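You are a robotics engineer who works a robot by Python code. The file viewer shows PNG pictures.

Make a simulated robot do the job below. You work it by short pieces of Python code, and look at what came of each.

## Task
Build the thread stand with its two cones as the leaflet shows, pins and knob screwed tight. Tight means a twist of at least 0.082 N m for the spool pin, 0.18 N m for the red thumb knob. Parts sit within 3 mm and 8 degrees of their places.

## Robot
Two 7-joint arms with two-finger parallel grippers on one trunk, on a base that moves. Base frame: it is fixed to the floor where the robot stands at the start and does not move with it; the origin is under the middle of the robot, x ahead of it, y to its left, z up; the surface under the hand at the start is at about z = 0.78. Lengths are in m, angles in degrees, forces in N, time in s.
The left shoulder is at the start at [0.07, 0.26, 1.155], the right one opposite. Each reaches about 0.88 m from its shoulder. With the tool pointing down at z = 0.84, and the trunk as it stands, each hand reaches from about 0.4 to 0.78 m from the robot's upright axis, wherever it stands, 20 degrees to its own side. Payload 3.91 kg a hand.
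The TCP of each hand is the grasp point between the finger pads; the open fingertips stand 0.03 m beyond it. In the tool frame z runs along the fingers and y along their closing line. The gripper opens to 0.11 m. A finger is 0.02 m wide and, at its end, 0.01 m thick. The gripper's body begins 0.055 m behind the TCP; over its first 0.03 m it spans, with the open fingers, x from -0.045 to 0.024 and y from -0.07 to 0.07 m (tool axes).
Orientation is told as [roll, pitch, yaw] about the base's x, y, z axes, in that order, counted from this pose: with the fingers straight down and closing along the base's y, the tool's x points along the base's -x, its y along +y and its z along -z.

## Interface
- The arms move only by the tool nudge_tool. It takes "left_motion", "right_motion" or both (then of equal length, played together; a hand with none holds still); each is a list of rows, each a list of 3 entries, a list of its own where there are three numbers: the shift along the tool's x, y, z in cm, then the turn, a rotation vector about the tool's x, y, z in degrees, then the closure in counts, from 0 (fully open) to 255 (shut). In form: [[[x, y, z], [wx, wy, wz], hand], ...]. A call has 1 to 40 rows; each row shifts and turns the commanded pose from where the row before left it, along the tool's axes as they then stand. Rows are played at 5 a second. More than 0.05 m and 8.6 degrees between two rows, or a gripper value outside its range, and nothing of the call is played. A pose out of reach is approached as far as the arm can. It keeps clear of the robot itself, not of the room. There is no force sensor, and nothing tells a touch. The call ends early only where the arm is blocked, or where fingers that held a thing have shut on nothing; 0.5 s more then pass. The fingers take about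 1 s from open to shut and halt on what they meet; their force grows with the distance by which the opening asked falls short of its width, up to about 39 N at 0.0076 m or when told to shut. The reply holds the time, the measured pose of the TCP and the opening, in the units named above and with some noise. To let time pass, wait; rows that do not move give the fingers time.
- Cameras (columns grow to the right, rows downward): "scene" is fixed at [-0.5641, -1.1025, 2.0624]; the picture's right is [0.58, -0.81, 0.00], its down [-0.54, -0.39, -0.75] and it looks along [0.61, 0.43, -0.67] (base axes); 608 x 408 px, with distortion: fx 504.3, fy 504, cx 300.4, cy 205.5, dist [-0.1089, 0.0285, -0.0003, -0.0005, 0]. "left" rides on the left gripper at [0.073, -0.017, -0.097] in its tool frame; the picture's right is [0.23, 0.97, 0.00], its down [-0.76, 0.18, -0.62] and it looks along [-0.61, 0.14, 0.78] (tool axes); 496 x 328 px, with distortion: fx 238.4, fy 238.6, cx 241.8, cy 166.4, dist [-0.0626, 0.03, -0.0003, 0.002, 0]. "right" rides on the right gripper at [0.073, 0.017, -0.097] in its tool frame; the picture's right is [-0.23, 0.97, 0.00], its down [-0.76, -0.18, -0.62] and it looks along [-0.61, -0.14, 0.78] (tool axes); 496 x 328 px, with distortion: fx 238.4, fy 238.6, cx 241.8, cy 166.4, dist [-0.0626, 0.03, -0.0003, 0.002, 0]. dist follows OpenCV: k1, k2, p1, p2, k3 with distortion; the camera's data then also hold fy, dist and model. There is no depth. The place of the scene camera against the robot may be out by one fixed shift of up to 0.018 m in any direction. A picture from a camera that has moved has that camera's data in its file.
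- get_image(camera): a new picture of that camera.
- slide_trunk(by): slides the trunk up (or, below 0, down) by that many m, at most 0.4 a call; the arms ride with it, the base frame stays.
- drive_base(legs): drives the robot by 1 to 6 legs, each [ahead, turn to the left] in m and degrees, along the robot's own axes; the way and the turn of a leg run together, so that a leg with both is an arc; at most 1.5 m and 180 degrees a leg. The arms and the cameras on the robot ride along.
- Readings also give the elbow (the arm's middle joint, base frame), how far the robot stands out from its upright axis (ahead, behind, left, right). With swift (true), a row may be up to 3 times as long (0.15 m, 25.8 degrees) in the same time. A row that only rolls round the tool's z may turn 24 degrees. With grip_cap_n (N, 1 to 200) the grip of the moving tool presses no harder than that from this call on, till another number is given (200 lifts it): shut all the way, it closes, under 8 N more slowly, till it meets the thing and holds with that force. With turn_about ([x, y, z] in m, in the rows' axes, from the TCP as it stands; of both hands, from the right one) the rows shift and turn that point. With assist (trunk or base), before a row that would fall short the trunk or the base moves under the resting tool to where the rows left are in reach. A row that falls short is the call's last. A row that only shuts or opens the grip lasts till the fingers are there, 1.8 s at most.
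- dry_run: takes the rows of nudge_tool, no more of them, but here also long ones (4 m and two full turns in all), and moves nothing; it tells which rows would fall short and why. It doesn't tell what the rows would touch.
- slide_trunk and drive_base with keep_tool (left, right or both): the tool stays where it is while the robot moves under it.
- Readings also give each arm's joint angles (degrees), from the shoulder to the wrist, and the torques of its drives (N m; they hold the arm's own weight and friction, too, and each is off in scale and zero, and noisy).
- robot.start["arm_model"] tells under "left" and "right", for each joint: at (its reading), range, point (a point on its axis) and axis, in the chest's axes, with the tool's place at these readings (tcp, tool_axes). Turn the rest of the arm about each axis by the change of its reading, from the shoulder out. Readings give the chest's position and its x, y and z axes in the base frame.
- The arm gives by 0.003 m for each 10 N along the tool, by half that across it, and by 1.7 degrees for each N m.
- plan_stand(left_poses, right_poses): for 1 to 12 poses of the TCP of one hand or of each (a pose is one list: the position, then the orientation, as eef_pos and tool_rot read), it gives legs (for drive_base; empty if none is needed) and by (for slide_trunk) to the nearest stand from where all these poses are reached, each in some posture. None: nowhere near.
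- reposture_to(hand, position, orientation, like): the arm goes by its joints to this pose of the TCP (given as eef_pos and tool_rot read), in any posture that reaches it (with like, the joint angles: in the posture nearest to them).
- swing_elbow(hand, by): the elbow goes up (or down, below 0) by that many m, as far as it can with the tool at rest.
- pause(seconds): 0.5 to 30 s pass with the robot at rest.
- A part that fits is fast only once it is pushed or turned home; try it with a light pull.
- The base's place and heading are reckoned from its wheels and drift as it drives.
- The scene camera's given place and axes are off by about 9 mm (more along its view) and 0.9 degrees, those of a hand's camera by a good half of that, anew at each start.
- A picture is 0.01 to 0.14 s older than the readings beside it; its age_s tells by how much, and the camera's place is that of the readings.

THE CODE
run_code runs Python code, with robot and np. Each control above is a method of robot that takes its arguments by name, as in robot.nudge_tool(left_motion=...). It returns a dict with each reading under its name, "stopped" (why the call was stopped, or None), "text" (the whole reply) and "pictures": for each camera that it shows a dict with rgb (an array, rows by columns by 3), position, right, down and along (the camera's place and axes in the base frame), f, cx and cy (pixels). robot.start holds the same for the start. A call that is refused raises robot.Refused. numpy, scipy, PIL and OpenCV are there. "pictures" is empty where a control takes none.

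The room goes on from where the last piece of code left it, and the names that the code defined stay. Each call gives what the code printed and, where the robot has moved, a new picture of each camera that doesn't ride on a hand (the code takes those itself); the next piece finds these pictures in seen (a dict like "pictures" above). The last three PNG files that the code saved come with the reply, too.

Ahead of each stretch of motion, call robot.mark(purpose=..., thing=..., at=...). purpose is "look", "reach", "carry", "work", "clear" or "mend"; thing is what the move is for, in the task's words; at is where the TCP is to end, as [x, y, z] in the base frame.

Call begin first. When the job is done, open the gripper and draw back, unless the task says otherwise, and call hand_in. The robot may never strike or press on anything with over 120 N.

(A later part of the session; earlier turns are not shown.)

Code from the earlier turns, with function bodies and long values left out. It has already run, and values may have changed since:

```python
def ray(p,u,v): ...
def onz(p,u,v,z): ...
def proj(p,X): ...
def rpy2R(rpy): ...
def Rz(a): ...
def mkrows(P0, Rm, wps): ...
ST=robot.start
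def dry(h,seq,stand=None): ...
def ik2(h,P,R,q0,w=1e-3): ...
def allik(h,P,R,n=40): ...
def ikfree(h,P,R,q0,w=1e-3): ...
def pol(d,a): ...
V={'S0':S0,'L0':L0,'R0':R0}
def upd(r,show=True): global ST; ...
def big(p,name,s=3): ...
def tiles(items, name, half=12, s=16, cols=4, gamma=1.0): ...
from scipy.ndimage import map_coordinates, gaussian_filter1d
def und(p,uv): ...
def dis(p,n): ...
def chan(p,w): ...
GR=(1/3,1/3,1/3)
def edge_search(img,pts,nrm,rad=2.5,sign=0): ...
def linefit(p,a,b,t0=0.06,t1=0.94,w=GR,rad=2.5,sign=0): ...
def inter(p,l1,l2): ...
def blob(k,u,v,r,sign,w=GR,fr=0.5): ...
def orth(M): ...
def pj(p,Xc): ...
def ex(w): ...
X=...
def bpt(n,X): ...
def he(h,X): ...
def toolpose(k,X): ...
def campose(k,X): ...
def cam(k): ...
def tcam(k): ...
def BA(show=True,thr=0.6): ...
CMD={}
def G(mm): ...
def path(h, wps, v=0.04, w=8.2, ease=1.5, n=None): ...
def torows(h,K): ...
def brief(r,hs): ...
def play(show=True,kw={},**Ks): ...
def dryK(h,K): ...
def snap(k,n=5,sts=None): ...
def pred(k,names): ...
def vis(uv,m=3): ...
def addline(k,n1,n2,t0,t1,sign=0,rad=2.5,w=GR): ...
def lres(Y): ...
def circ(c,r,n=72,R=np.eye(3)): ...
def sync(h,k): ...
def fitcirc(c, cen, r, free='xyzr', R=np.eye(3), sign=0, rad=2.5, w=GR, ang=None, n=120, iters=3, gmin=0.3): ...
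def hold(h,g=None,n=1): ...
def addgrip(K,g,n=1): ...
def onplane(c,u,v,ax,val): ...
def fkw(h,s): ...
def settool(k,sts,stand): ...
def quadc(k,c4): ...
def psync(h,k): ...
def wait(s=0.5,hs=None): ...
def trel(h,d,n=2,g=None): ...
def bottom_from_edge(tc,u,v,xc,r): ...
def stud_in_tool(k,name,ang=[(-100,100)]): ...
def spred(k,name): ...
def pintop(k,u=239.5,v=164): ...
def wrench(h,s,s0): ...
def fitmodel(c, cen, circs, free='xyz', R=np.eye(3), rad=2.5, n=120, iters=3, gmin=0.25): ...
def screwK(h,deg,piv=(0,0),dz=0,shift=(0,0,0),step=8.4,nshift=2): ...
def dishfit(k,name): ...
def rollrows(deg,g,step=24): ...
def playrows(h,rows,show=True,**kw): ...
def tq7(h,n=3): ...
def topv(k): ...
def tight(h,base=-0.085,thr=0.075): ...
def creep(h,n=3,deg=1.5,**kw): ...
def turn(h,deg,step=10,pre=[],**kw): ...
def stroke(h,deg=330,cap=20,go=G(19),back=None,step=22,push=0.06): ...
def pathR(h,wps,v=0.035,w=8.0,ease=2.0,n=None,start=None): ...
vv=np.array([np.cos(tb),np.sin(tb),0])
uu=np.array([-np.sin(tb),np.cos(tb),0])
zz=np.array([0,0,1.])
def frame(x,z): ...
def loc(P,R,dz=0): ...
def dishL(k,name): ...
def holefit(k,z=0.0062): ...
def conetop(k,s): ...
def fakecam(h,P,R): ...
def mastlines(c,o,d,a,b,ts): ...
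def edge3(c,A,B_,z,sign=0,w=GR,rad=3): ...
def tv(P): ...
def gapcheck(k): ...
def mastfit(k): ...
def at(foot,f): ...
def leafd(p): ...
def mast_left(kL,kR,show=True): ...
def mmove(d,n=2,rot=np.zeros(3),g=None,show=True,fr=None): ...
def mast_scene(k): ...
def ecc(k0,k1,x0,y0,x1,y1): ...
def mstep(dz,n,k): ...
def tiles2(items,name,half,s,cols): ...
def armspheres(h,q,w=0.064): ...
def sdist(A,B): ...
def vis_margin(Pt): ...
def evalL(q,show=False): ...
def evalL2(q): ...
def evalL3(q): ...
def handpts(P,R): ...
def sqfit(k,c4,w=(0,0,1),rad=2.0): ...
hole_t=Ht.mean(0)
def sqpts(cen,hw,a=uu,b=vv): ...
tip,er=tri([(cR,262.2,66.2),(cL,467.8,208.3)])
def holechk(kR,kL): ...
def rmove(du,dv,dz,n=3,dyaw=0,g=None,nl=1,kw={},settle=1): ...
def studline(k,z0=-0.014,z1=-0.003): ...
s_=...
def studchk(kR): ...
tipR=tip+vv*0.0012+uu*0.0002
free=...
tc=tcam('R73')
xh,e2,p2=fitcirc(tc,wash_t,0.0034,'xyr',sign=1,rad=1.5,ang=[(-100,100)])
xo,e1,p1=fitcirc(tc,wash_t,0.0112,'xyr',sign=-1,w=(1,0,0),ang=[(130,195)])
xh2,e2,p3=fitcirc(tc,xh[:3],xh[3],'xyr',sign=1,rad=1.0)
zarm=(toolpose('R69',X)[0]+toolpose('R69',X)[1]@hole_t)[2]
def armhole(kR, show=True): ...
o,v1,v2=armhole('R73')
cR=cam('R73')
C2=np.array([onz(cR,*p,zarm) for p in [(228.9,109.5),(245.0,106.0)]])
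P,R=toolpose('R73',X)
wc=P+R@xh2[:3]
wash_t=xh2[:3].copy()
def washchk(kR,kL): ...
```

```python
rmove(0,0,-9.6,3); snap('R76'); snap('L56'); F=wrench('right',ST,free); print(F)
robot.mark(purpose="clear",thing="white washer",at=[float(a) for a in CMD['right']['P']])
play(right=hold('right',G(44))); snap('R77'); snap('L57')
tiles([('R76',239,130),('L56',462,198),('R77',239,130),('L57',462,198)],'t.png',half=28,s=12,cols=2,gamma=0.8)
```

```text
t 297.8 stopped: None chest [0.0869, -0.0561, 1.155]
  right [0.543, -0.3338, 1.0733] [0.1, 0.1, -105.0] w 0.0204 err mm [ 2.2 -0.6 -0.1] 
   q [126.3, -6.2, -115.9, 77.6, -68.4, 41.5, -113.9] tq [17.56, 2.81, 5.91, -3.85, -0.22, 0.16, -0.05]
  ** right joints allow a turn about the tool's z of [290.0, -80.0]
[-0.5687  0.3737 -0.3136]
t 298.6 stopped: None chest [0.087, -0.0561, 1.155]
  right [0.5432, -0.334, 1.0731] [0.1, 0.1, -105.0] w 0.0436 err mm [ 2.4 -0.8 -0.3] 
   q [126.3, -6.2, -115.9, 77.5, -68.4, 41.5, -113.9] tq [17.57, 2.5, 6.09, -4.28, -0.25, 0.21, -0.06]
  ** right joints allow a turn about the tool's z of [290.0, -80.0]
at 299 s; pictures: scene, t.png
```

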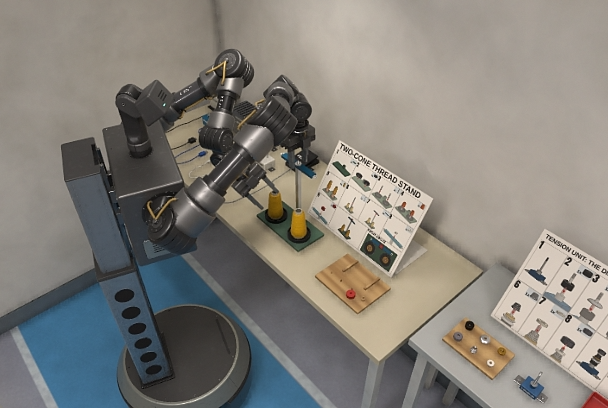

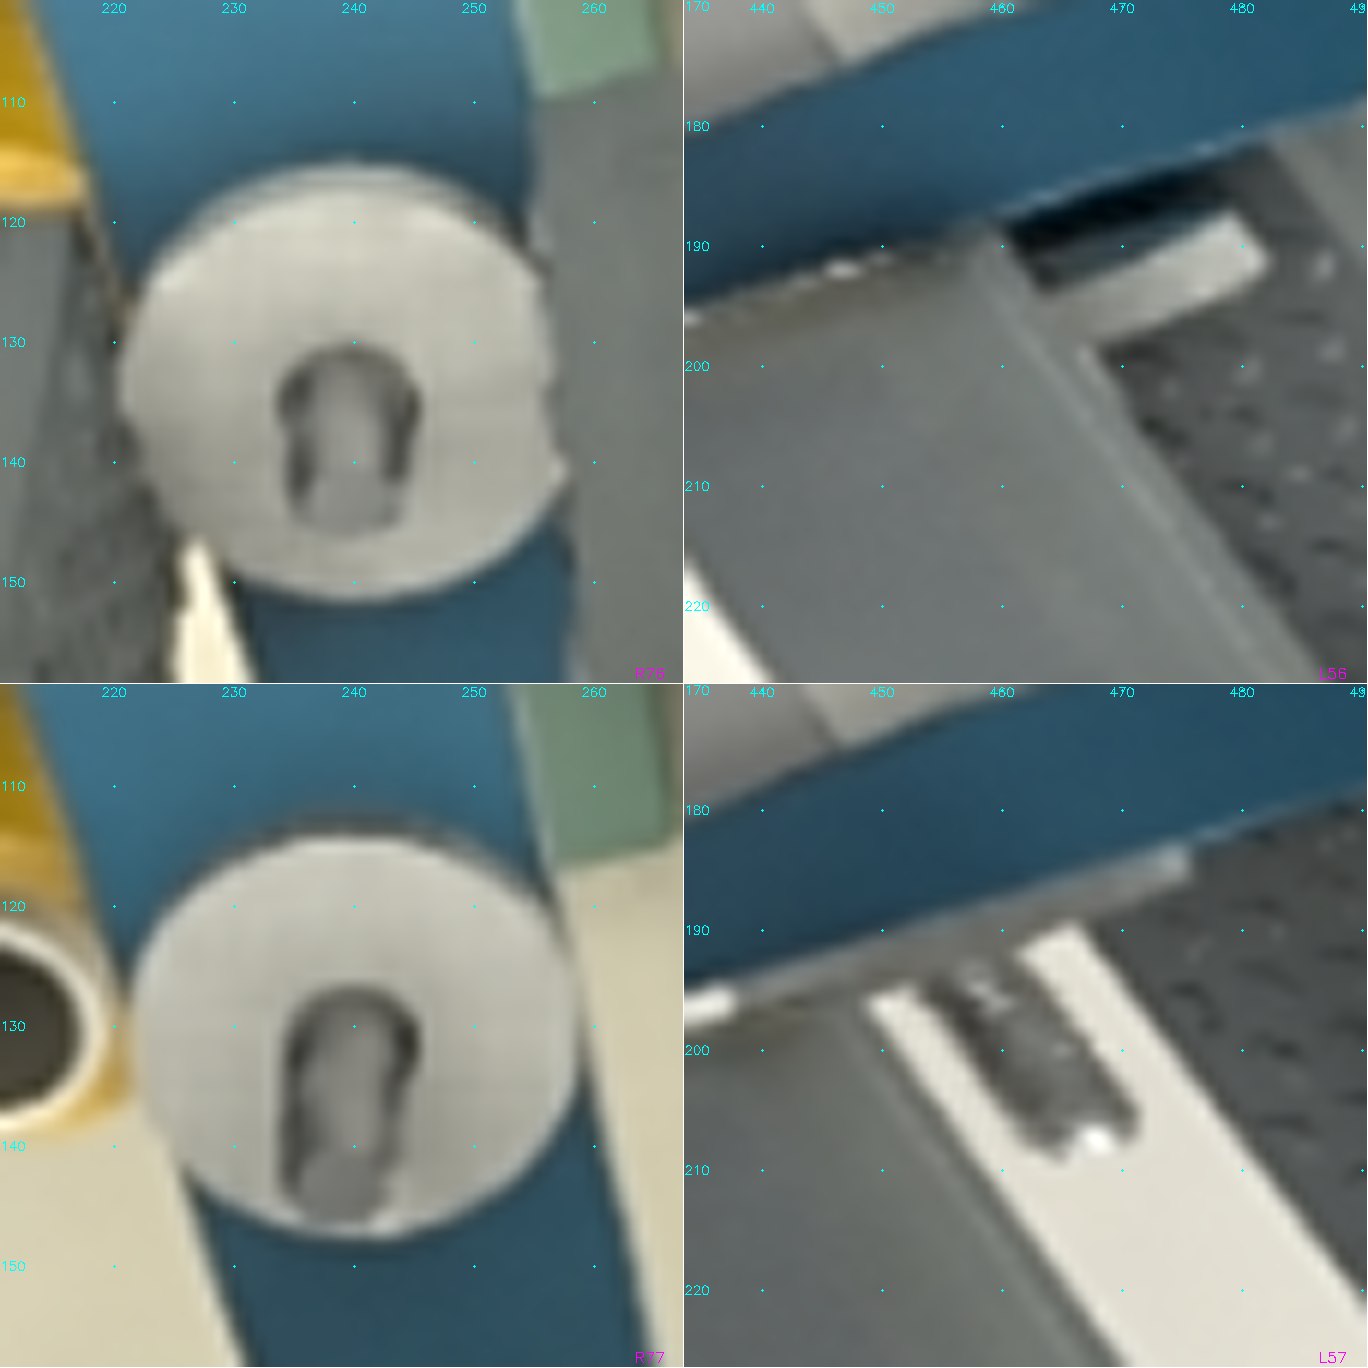

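```python
c71=cam('R71'); knob=np.array([0.3435,-0.6703,0.803])
rb=np.array([onz(c71,*p,0.802) for p in [(188,36.5),(202,37.5),(213.5,46),(219.5,58.5),(219,72)]])-knob; ra=np.degrees(np.arctan2(rb[:,1],rb[:,0])); print(ra,ra%30,np.hypot(*rb[:,:2].T))
pg=onz(c71,219.3,29,0.8)-knob; print('peg',pg,np.degrees(np.arctan2(pg[1],pg[0])))
a0=np.degrees(np.angle(np.exp(1j*np.radians(ra*12)).mean()))/12; cands=a0+15+30*np.arange(-6,0); print(cands)
yk=cands[np.argmin(np.abs(cands+120))]; print(yk)
P77,R77=toolpose('R77',X); c77=cam('R77'); xw77,e_,_=fitcirc(c77,np.r_[tipR[:2],zarm+0.003],0.011,'xyr',sign=-1,w=(1,0,0),ang=[(190,300)]); print(xw77,e_)
P0=CMD['right']['P']
K1=path('right',[(P0+zz*0.02-uu*0.025,None,None),(P0-zz*0.004-uu*0.17-vv*0.033,None,None),(np.r_[knob[:2],0.915]+uu*0.025+vv*0.006,yk,G(42)),(np.r_[knob[:2],0.853],yk,None)],v=0.038,ease=2)
print(np.round(np.c_[(K1[:,:3]-tip)@uu,(K1[:,:3]-tip)@vv,K1[:,2],K1[:,5]],3)); d_=dryK('right',K1); print(d_)
if d_.startswith('every'):
    robot.mark(purpose="reach",thing="red thumb knob",at=[float(knob[0]),float(knob[1]),0.8225])
    play(right=np.vstack([K1,K1[-1:]])); snap('R78'); snap('L58'); big(V['R78'],'r.png',3); tiles([('L58',460,195)],'t.png',half=28,s=12,cols=1)
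```

```text
[ 70.6867  40.1369  10.7362 -18.197  -48.6006] [10.6867 10.1369 10.7362 11.803  11.3994] [0.0144 0.0147 0.0147 0.0146 0.0145]
peg [ 0.0214  0.0082 -0.003 ] 21.070519339461214
[-154.0478 -124.0478  -94.0478  -64.0478  -34.0478   -4.0478]
-124.04775735475218
[ 0.5415 -0.3356  1.0449  0.0107] 0.12221269804054083
[[  -0.005   -0.       1.08  -105.   ]
 [  -0.027   -0.001    1.093 -105.   ]
 [  -0.062   -0.006    1.091 -105.   ]
 [  -0.097   -0.013    1.086 -105.   ]
 [  -0.131   -0.023    1.079 -105.   ]
 [  -0.165   -0.032    1.071 -105.   ]
 [  -0.197   -0.042    1.059 -105.951]
 [  -0.227   -0.052    1.042 -108.633]
 [  -0.255   -0.063    1.022 -112.188]
 [  -0.282   -0.073    0.999 -116.028]
 [  -0.306   -0.082    0.975 -119.665]
 [  -0.328   -0.09     0.948 -122.577]
 [  -0.348   -0.096    0.919 -124.025]
 [  -0.364   -0.1      0.887 -124.048]
 [  -0.373   -0.102    0.862 -124.048]
 [  -0.376   -0.103    0.853 -124.048]]
every row is in reach
t 302.2 stopped: None chest [0.0867, -0.0562, 1.1548]
  right [0.3431, -0.67, 0.8519] [-0.1, 0.2, -124.1] w 0.0436 err mm [-0.4  0.3 -1.1] 
   q [104.4, 42.7, -125.0, 91.6, -64.5, 10.0, -130.4] tq [17.85, -3.63, 8.1, -0.92, -0.24, 0.28, -0.08]
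  ** right joints allow a turn about the tool's z of [300.0, -50.0]
at 302 s; pictures: scene, r.png, t.png
```

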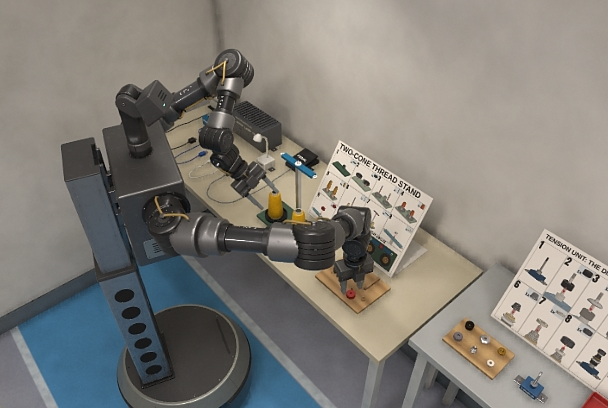

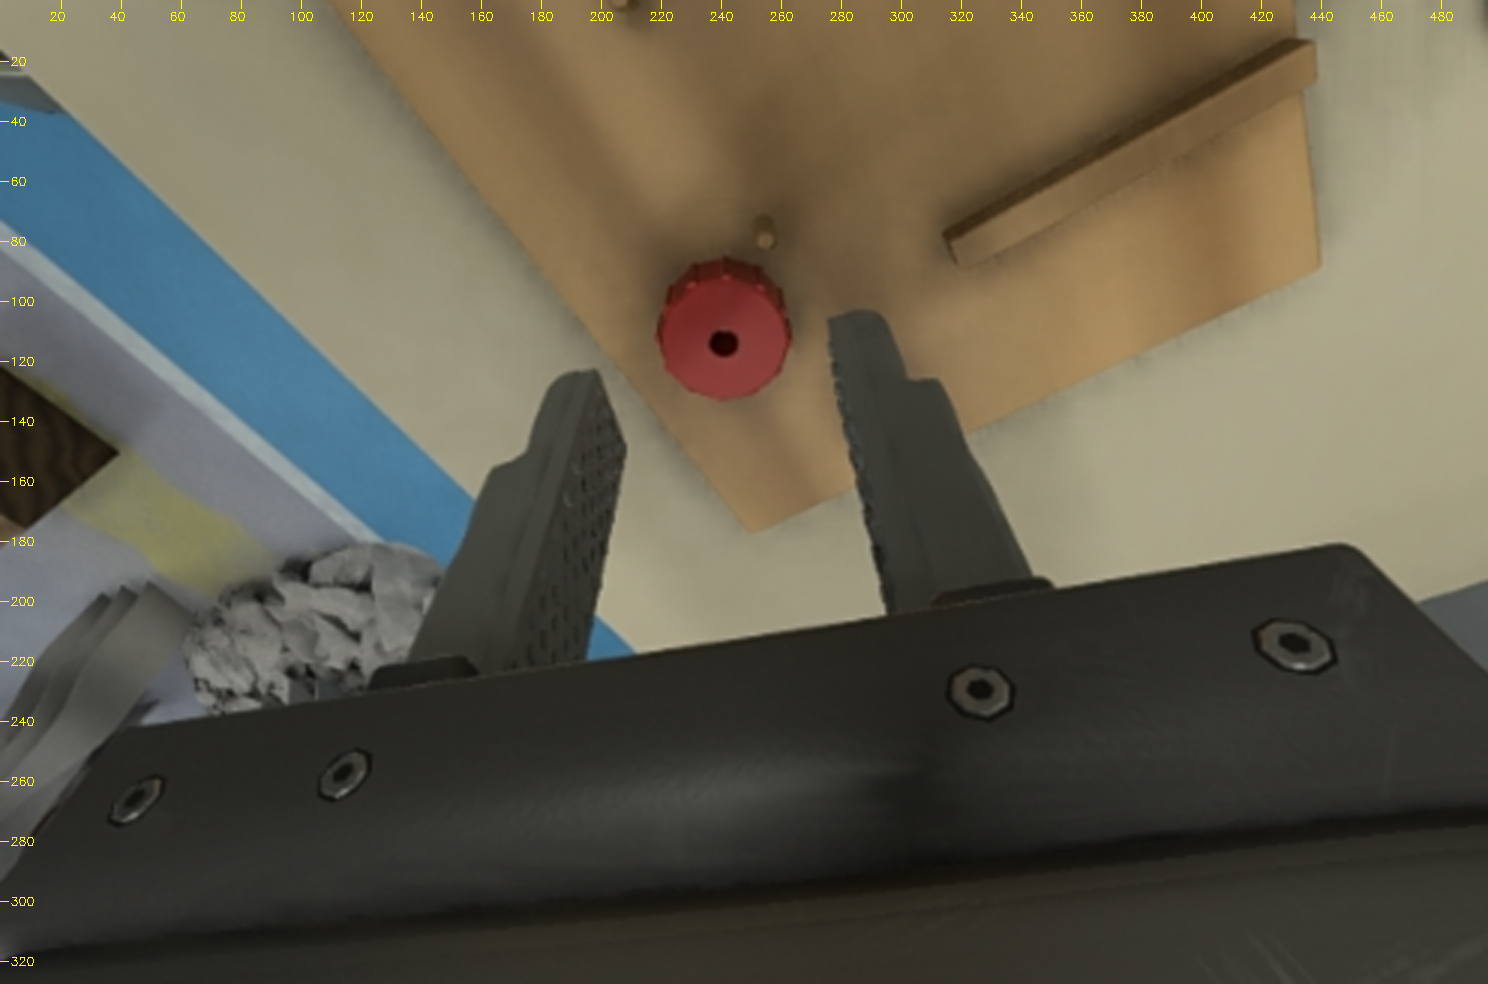

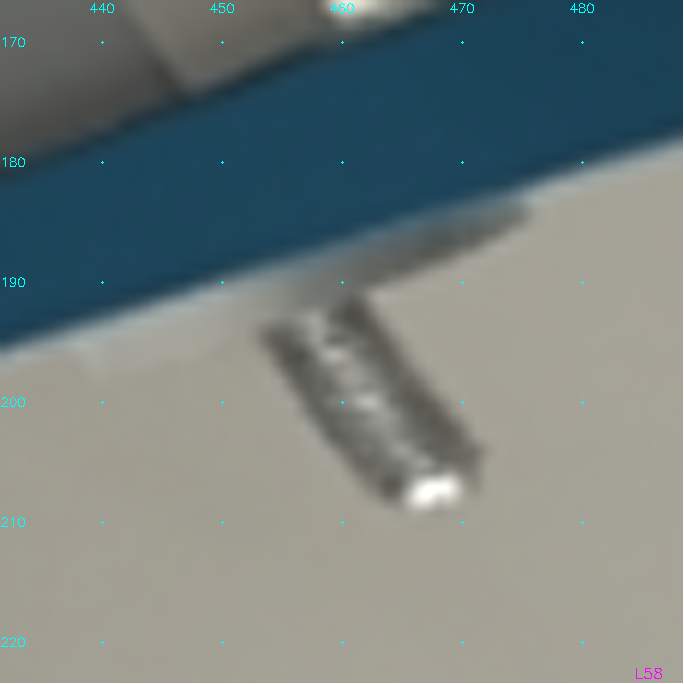

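```python
c78=cam('R78'); xk,e3,p3=fitcirc(c78,knob,0.0032,'xyr',sign=1,w=(1,0,0)); P,R=toolpose('R78',X); off=R.T@(xk[:3]-P); print(xk,off,P)
d=R@np.array([off[0]-0.0005,off[1]+0.0004,0]); Pg=CMD['right']['P']+0.8*d; Pg[2]=0.8232
K=path('right',[(Pg,None,G(38))],v=0.016); K=np.vstack([K,K[-1:]]); K=addgrip(K,255)
play(right=K,kw=dict(grip_cap_n=20)); snap('R79')
P,R=toolpose('R79',X); tc=tcam('R79'); zt=P[2]-0.803; print(P,zt)
xk,e3,p3=fitcirc(tc,np.array([0,0,zt]),0.0032,'xyr',sign=1,w=(1,0,0)); print(xk,e3); knob_t=xk[:3].copy()
tiles([('R79',239,130,p3),('R65',312,55)],'t.png',half=38,s=10,cols=2)
```

```text
[ 0.3438 -0.6705  0.803   0.0031] [0.0001 0.0004 0.049 ] [ 0.3433 -0.6705  0.852 ]
t 304.1 stopped: None chest [0.0868, -0.0563, 1.1548]
  right [0.3445, -0.6709, 0.8231] [-0.2, 0.2, -124.1] w 0.0293 err mm [ 0.6  0.  -0.1] 
   q [100.8, 42.0, -125.3, 89.7, -62.1, 8.4, -131.0] tq [18.66, -3.25, 7.87, -0.58, -0.39, 0.35, -0.13]
  ** right joints allow a turn about the tool's z of [310.0, -50.0]
[ 0.3437 -0.6702  0.8231] 0.020074383817660912
[-0.0007 -0.0003  0.0201  0.0033] 0.0033748008557717033
at 304 s; pictures: scene, t.png
```

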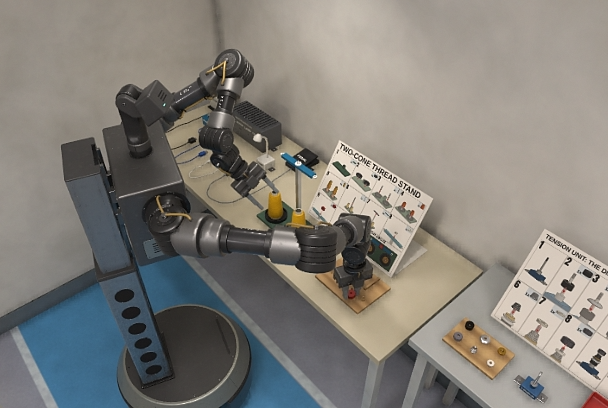

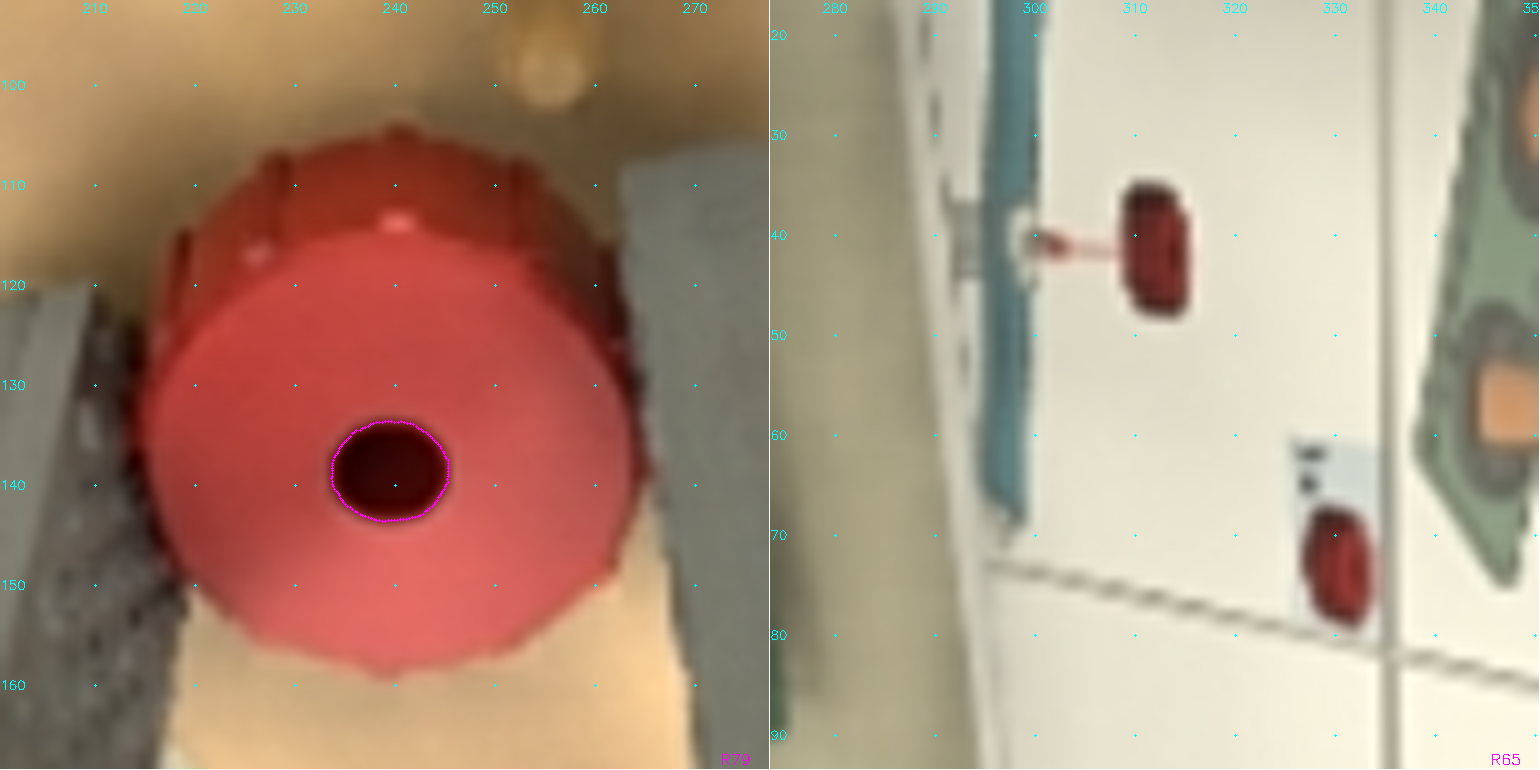

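```python
SL=armspheres('left',np.array(ST['left_joint angles'])); q=np.array([126.3,-6.2,-115.9,77.5,-68.4,41.5,0]); l=[]
for q7 in range(-170,171,20): q[6]=q7; l.append(sdist(SL,armspheres('right',q,0.04)).min())
print(np.round(l,3))
Rt=rpy2R([0,0,-58]); tipK=tipR-vv*0.0005; Pt=tipK+zz*0.004-Rt@(knob_t+[0,0,0.014])-np.array([0.0014,-0.0005,0]); c_=CMD['right']
K=path('right',[(c_['P']+zz*0.022,None,None),(np.r_[knob[:2],0.92]+uu*0.022+vv*0.008,-121,None),(Pt-zz*0.008-uu*0.17-vv*0.035,-88,None),(Pt+zz*0.01-uu*0.04,-63,None),(Pt,-58,None)],v=0.036,ease=2.5)
print(np.round(np.c_[(K[:,:3]-tip)@uu,(K[:,:3]-tip)@vv,K[:,2],K[:,5]],3)); d_=dryK('right',K); print(d_)
if d_.startswith('every') and min(l)>0.025:
    robot.mark(purpose="carry",thing="red thumb knob",at=[float(Pt[0]),float(Pt[1]),1.085])
    play(right=np.vstack([K,K[-1:]])); snap('R80'); snap('L59'); free=dict(ST)
    P,R=toolpose('R80',X); kb=P+R@(knob_t+[0,0,0.014]); d=kb-tipK; print(np.array([d@uu,d@vv,d[2]])*1e3)
    tiles([('R80',239,125,proj(cam('R80'),circ(np.r_[tipK[:2],zarm+0.003],0.011,36))),('L59',466,210,proj(cam('L59'),circ(kb,0.014,24)))],'t.png',half=34,s=11,cols=2,gamma=0.8); big(V['R80'],'r.png',2)
```

```text
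[0.052 0.058 0.058 0.054 0.05  0.051 0.056 0.058 0.058 0.058 0.058 0.052 0.049 0.052 0.058 0.058 0.045 0.042]
[[  -0.376   -0.102    0.83  -124.048]
 [  -0.376   -0.102    0.851 -124.02 ]
 [  -0.369   -0.1      0.883 -123.097]
 [  -0.356   -0.096    0.916 -121.296]
 [  -0.34    -0.09     0.946 -118.807]
 [  -0.32    -0.084    0.974 -115.533]
 [  -0.298   -0.077    1.001 -111.691]
 [  -0.274   -0.069    1.025 -107.382]
 [  -0.248   -0.06     1.047 -102.65 ]
 [  -0.22    -0.052    1.066  -97.505]
 [  -0.19    -0.042    1.081  -91.937]
 [  -0.158   -0.033    1.091  -85.923]
 [  -0.125   -0.022    1.097  -79.296]
 [  -0.092   -0.012    1.102  -72.537]
 [  -0.059   -0.004    1.106  -66.163]
 [  -0.026   -0.       1.104  -61.154]
 [  -0.006   -0.001    1.098  -58.734]
 [   0.001   -0.001    1.096  -58.   ]]
every row is in reach
t 308.4 stopped: None chest [0.0872, -0.0559, 1.1552]
  right [0.5411, -0.3342, 1.0944] [0.2, 0.1, -58.3] w 0.0293 err mm [ 0.9 -1.1 -1.7] 
   q [129.8, -6.9, -118.5, 77.1, -65.8, 45.8, -160.3] tq [17.48, 3.71, 5.74, -4.51, -0.34, 0.16, -0.09]
  ** right joints allow a turn about the tool's z of [340.0, -30.0]
[ 0.3076 -0.3453  3.0337]
at 308 s; pictures: scene, t.png, r.png
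```

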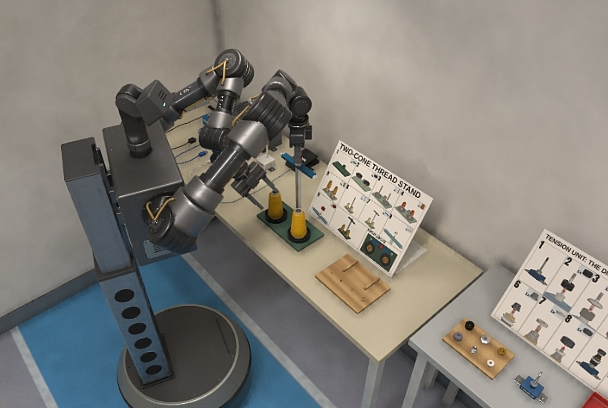

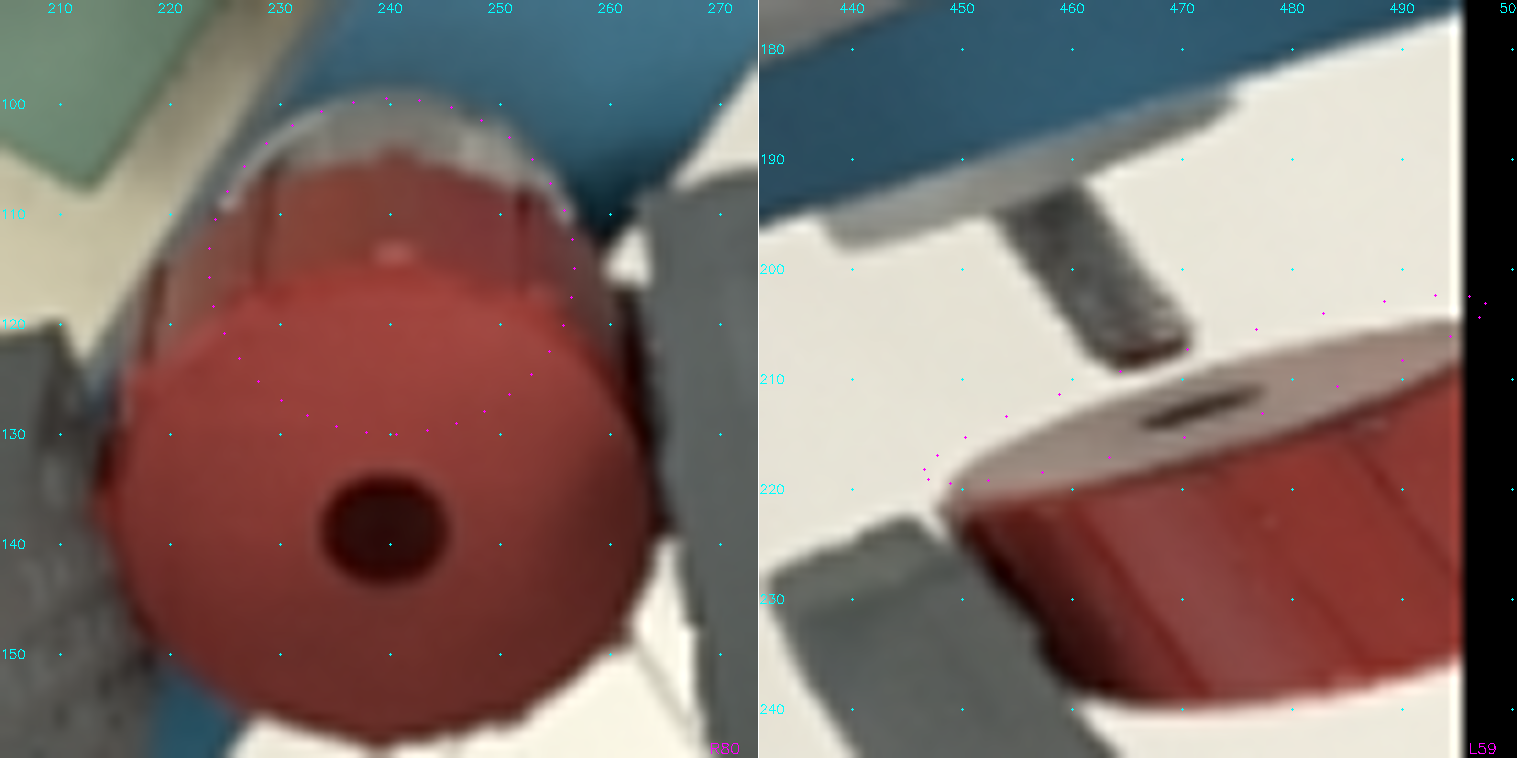

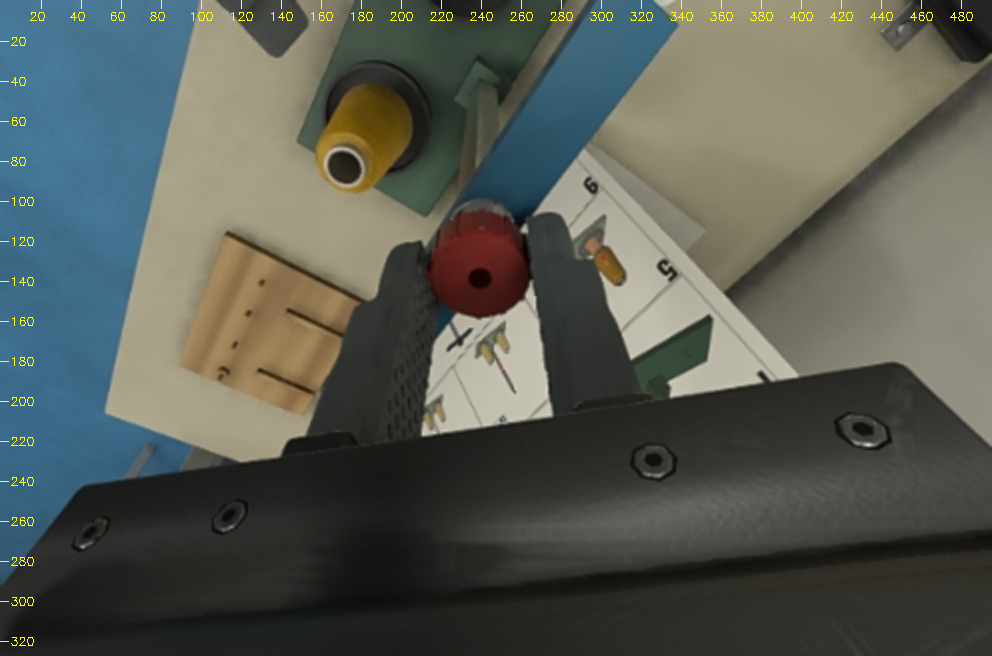

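```python
def knobchk(kR,kL,hp):
    cL=cam(kL); so,s_=studline(kL,-0.009,-0.003); t_=tip+s_*so.mean()/1e3; f_=np.cross(s_,zz)
    a=chan(V[kL],GR); u0,v0=[int(round(x)) for x in hp]; yy,xx=np.mgrid[v0-4:v0+5,u0-8:u0+9]; m=(np.abs((yy-hp[1])+0.3*(xx-hp[0]))<2.2); p=a[v0-4:v0+5,u0-8:u0+9]; w=np.clip(np.percentile(p[m],75)*0.9-p,0,None)*m; hp=((w*xx).sum()/w.sum(),(w*yy).sum()/w.sum())
    o,d=ray(cL,*hp); Q=o+d*((t_-o)@f_)/(d@f_); print('left: hole px',np.round(hp,2),'lateral %.2f'%((Q-t_)@s_*1e3),'z gap %.2f'%((Q-t_)[2]*1e3))
    o,d=ray(cL,*proj(cL,t_)[0]); print('tip px',proj(cL,t_))
    P,R=toolpose(kR,X); cR=cam(kR); kb=P+R@(knob_t+[0,0,0.014]); o=np.r_[tipK[:2],zarm]
    x,e_,pts=fitcirc(cR,o,0.011,'xy',sign=-1,w=(1,0,-0.5),ang=[(60,160)]); d=kb-x[:3]; print('right: knob-washer lateral %.2f along %.2f'%(d@s_*1e3,d@f_*1e3),'kin gap %.2f'%((kb-tip)[2]*1e3),e_)
    E2,_=edge3(cR,o+uu*0.02+vv*0.011,o+uu*0.06+vv*0.011,zarm,w=(-1,0,1)); print('far edge v',(E2-kb)@vv*1e3)
    tiles([(kR,239,112,pts),(kL,466,210,np.vstack([hp,proj(cL,[t_+zz*z for z in (-.008,0,.008)])]))],'t.png',half=22,s=16,cols=2,gamma=0.8)
    return s_,f_
s_,f_=knobchk('R80','L59',(471.8,212.6))
tc=tcam('R80'); print(fitcirc(tc,knob_t,0.0032,'xyr',sign=1,w=(1,0,0))[0])
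```

```text
left: hole px [471.39 212.73] lateral 0.37 z gap 4.25
tip px [[466.4713 207.1492]]
right: knob-washer lateral 0.43 along -1.25 kin gap 3.03 0.12650056314878982
far edge v [11.549 11.524]
[-0.0007 -0.0004  0.0201  0.0033]
at 308 s; pictures: t.png
```

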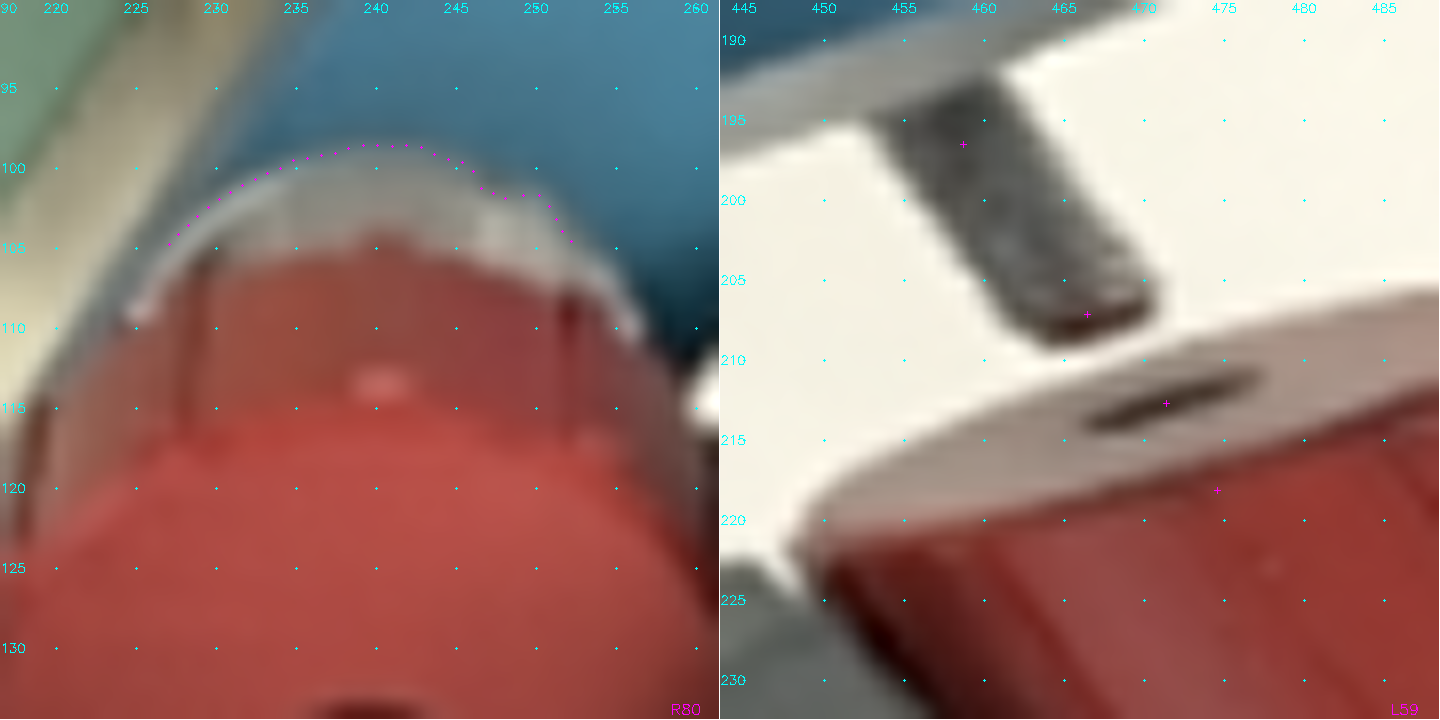

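```python
rmove(-0.6,0.27,-3.2,2); snap('R81'); snap('L60'); s_,f_=knobchk('R81','L60',(468,209))
```

```text
t 309.1 stopped: None chest [0.0871, -0.0562, 1.1552]
  right [0.5427, -0.3354, 1.0922] [0.2, 0.1, -58.3] w 0.0293 err mm [ 2.4 -1.7 -0.7] 
   q [129.5, -6.8, -118.7, 77.0, -65.7, 45.6, -160.4] tq [17.39, 3.31, 6.01, -4.25, -0.25, 0.16, -0.03]
  ** right joints allow a turn about the tool's z of [340.0, -30.0]
left: hole px [468.01 208.87] lateral -0.09 z gap 1.30
tip px [[466.8656 207.0569]]
right: knob-washer lateral -0.44 along 0.55 kin gap 0.93 0.1020373353020786
far edge v [10.6633 10.5636]
at 309 s; pictures: scene, t.png
```

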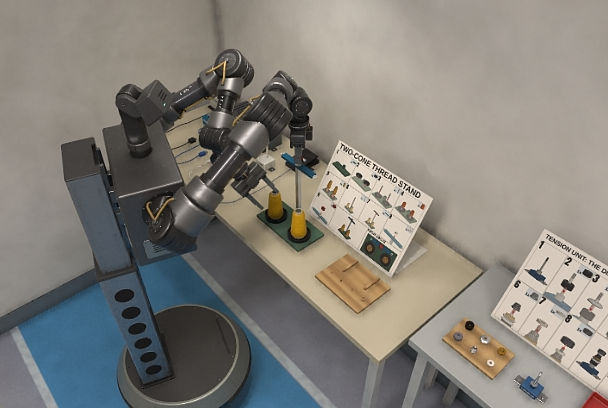

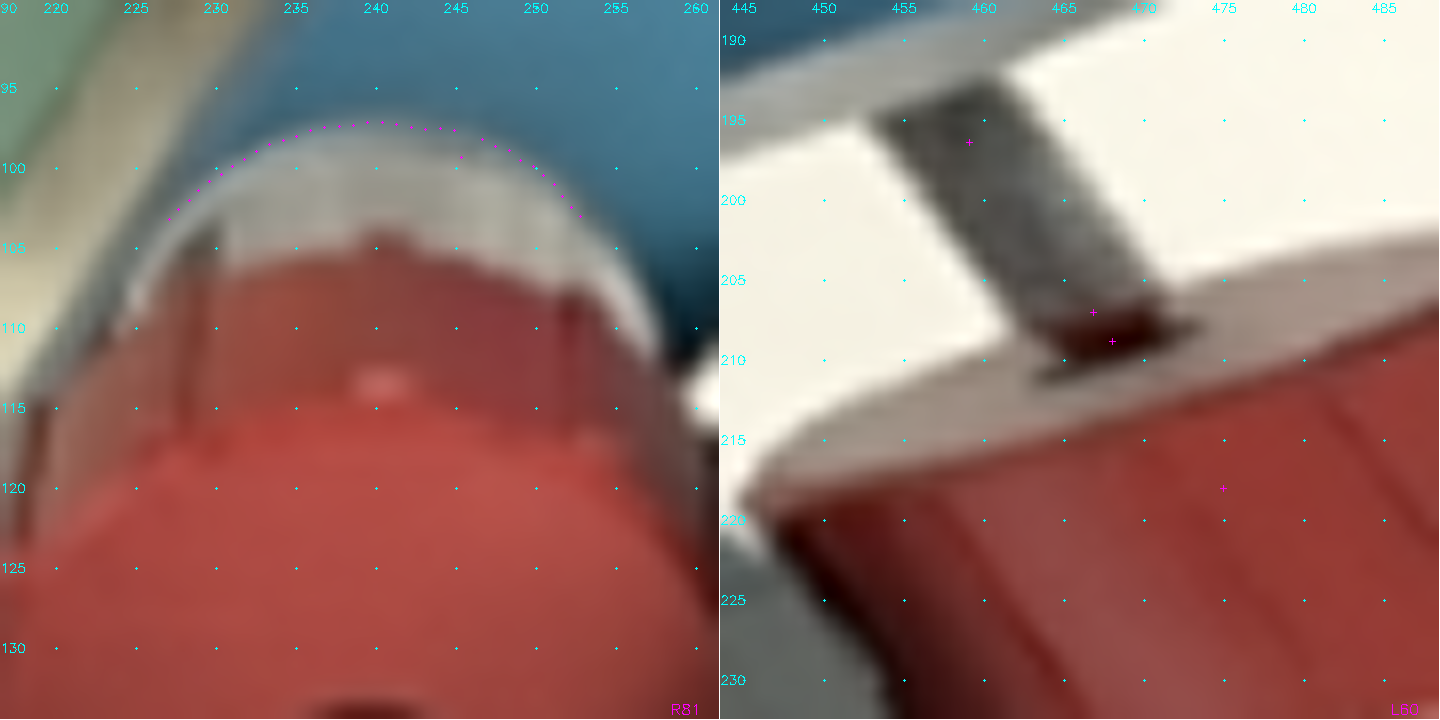

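```python
def kgap(kL,zg):
    # height of the knob's underside over the washer, from the near rim in the left picture
    cL=cam('L59'); cL['f32']=V[kL]['f32']; t_=tip+s_*studline('L59',-0.009,-0.003)[0].mean()/1e3; a=V[kL]['f32']; out=[]
    for an in np.radians([-25,-12,0,12,25]):
        zs=np.arange(-0.024,0.022,0.0001); uv=proj(cL,t_+0.014*(-f_*np.cos(an)+s_*np.sin(an))+np.outer(zs,zz))
        pr=np.array([map_coordinates(a[...,i],[uv[:,1],uv[:,0]],order=1) for i in range(3)]).T; red=(pr[:,0]-pr[:,1])/(pr.sum(1)+1); th=0.55*red.max(); i=np.where(red>th)[0]; out.append([zs[i[0]],zs[i[-1]]])
    return np.round(np.median(out,0)*1e3,2)
from scipy.ndimage import map_coordinates
print(kgap('L59',0),kgap('L60',0))
def kstate(kR,kL):
    snap(kR,3); snap(kL,3); P,R=toolpose(kR,X); d=P+R@(knob_t+[0,0,0.014])-tipK; F=wrench('right',ST,free)
    print('kin',np.round(np.array([d@uu,d@vv,d[2]])*1e3,2),'F',np.round([F@uu,F@vv,F[2]],1),'left: knob bottom, top over tip',kgap(kL,0),'hole in hand',np.round(fitcirc(tcam(kR),knob_t,0.0032,'xyr',sign=1,w=(1,-1,0))[0]*1e3,2),'mast px',ecc('L58',kL,400,150,470,190),'base px',ecc('L58',kL,185,5,275,80))
    tiles([(kR,239,128),(kL,463,202)],'t.png',half=32,s=11,cols=2,gamma=0.8)
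rmove(0.15,-0.05,-5.5,3); kstate('R82','L61')
```

```text
[ 4.6 17.4] [ 1.9 14.7]
t 310.0 stopped: None chest [0.087, -0.0562, 1.1552]
  right [0.5426, -0.3339, 1.0877] [0.2, 0.1, -58.3] w 0.0293 err mm [ 2.3 -0.3  0.3] 
   q [129.0, -6.7, -118.5, 77.6, -65.5, 44.7, -159.8] tq [17.52, 3.18, 6.45, -4.38, -0.27, 0.14, -0.03]
  ** right joints allow a turn about the tool's z of [340.0, -30.0]
kin [-0.27  0.75 -3.97] F [ 1.4 -0.4  0.2] left: knob bottom, top over tip [-3.3  9.5] hole in hand [-0.67 -0.35 20.07  3.15] mast px [-0.16  0.35] base px [-0.08  0.16]
at 310 s; pictures: scene, t.png
```

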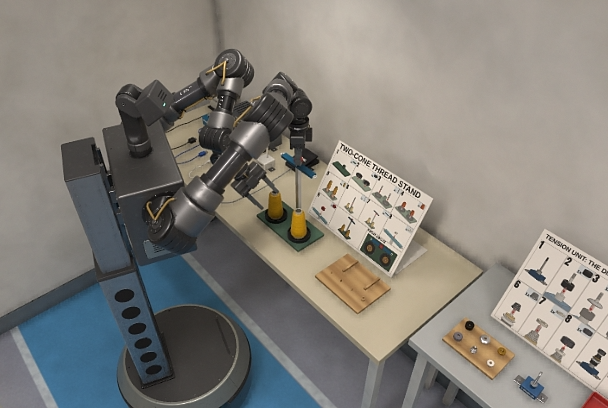

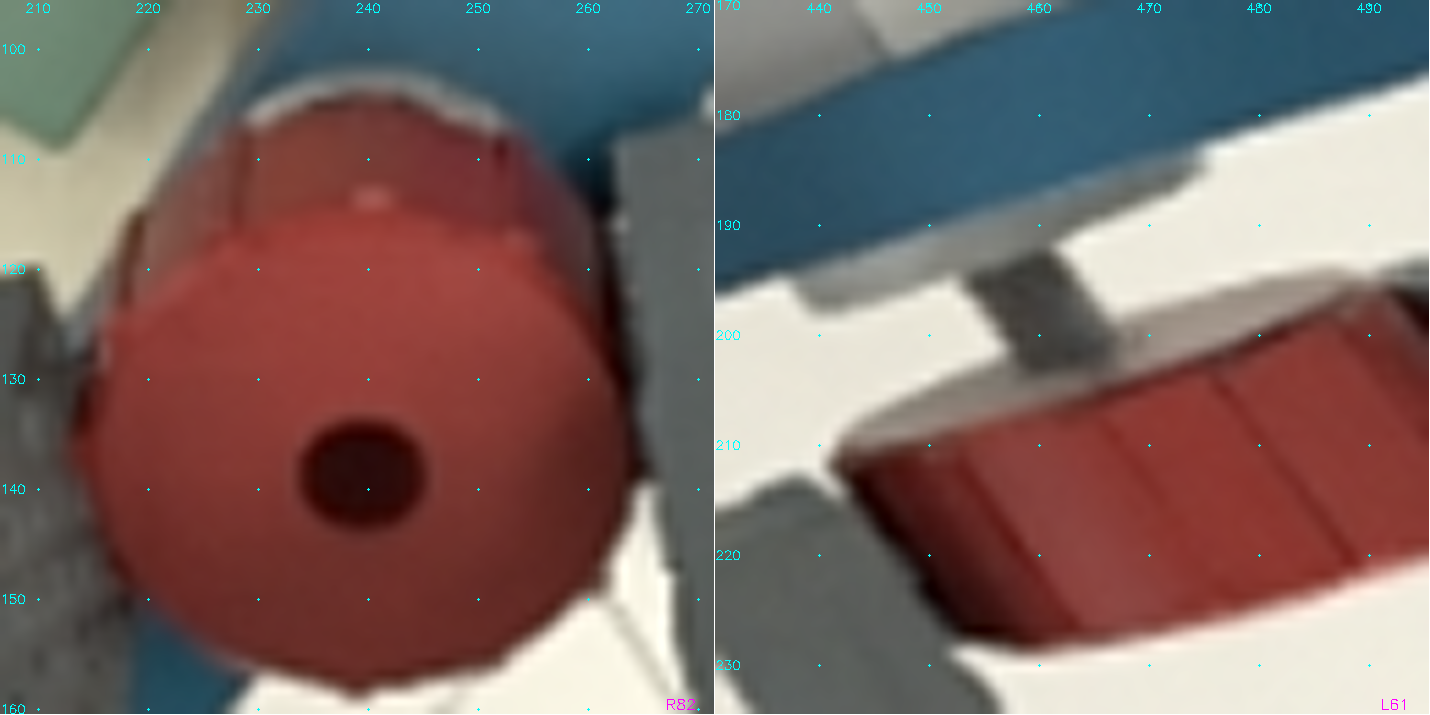

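```python
rmove(0,0,-6.5,3); kstate('R83','L62')
```

```text
t 310.9 stopped: None chest [0.085, -0.0547, 1.154]
  right [0.5397, -0.3344, 1.0833] [0.1, 0.0, -58.3] w 0.0293 err mm [-0.6 -0.8  2.4] 
   q [128.5, -6.5, -118.4, 78.1, -65.2, 44.0, -159.4] tq [15.44, 2.29, 5.25, -4.19, -0.13, 0.26, -0.08]
  ** right joints allow a turn about the tool's z of [340.0, -30.0]
kin [-0.96 -0.5  -9.13] F [ 1.4  1.3 -4.7] left: knob bottom, top over tip [-7.8  5.1] hole in hand [-0.72 -0.32 20.07  3.2 ] mast px [-0.35 -0.02] base px [0.04 0.04]
at 311 s; pictures: scene, t.png
```

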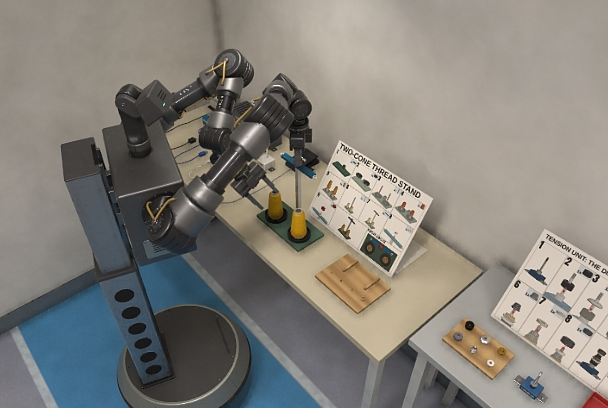

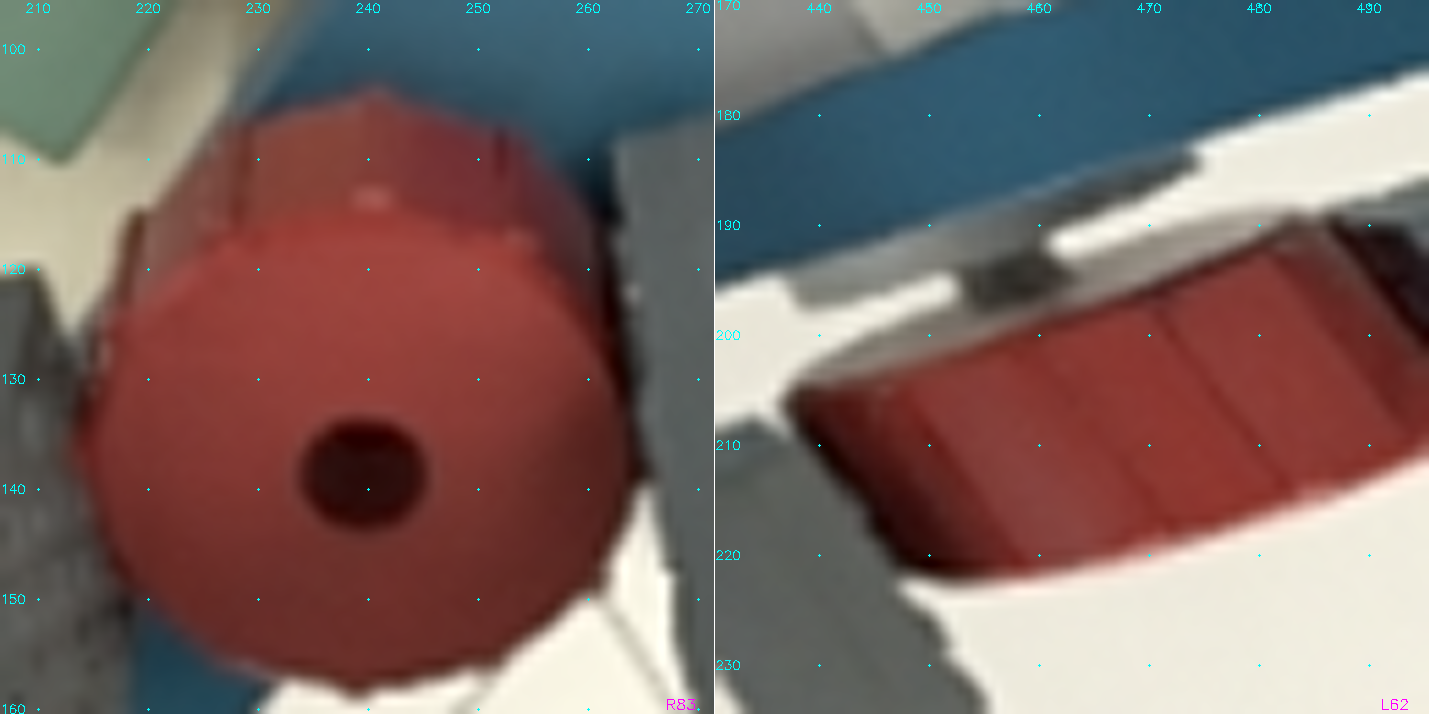

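```python
robot.mark(purpose="work",thing="red thumb knob",at=[float(tipK[0]),float(tipK[1]),1.079])
print(robot.dry_run(right_motion=rollrows(323,255,20))['text'])
playrows('right',rollrows(323,255,20),grip_cap_n=15); kstate('R84','L63')
```

```text
every row is in reach
t 314.8 stopped: None chest [0.0852, -0.055, 1.1542]
  right [0.5412, -0.334, 1.0824] [-0.1, -0.1, -21.3] w 0.0293 err mm [ 0.9 -0.4  1.5] 
   q [124.5, -6.0, -111.3, 74.9, -75.3, 39.4, 158.5] tq [16.7, 2.54, 6.01, -3.09, -0.36, 0.2, -0.04]
  ** right joints allow a turn about the tool's z of [10.0, -360.0]
kin [  0.     1.02 -10.06] F [ 1.2 -2.9 -1.6] left: knob bottom, top over tip [-8.5  4.3] hole in hand [-0.66 -0.31 20.07  3.18] mast px [-0.06  0.16] base px [-0.04  0.1 ]
at 315 s; pictures: scene, t.png
```

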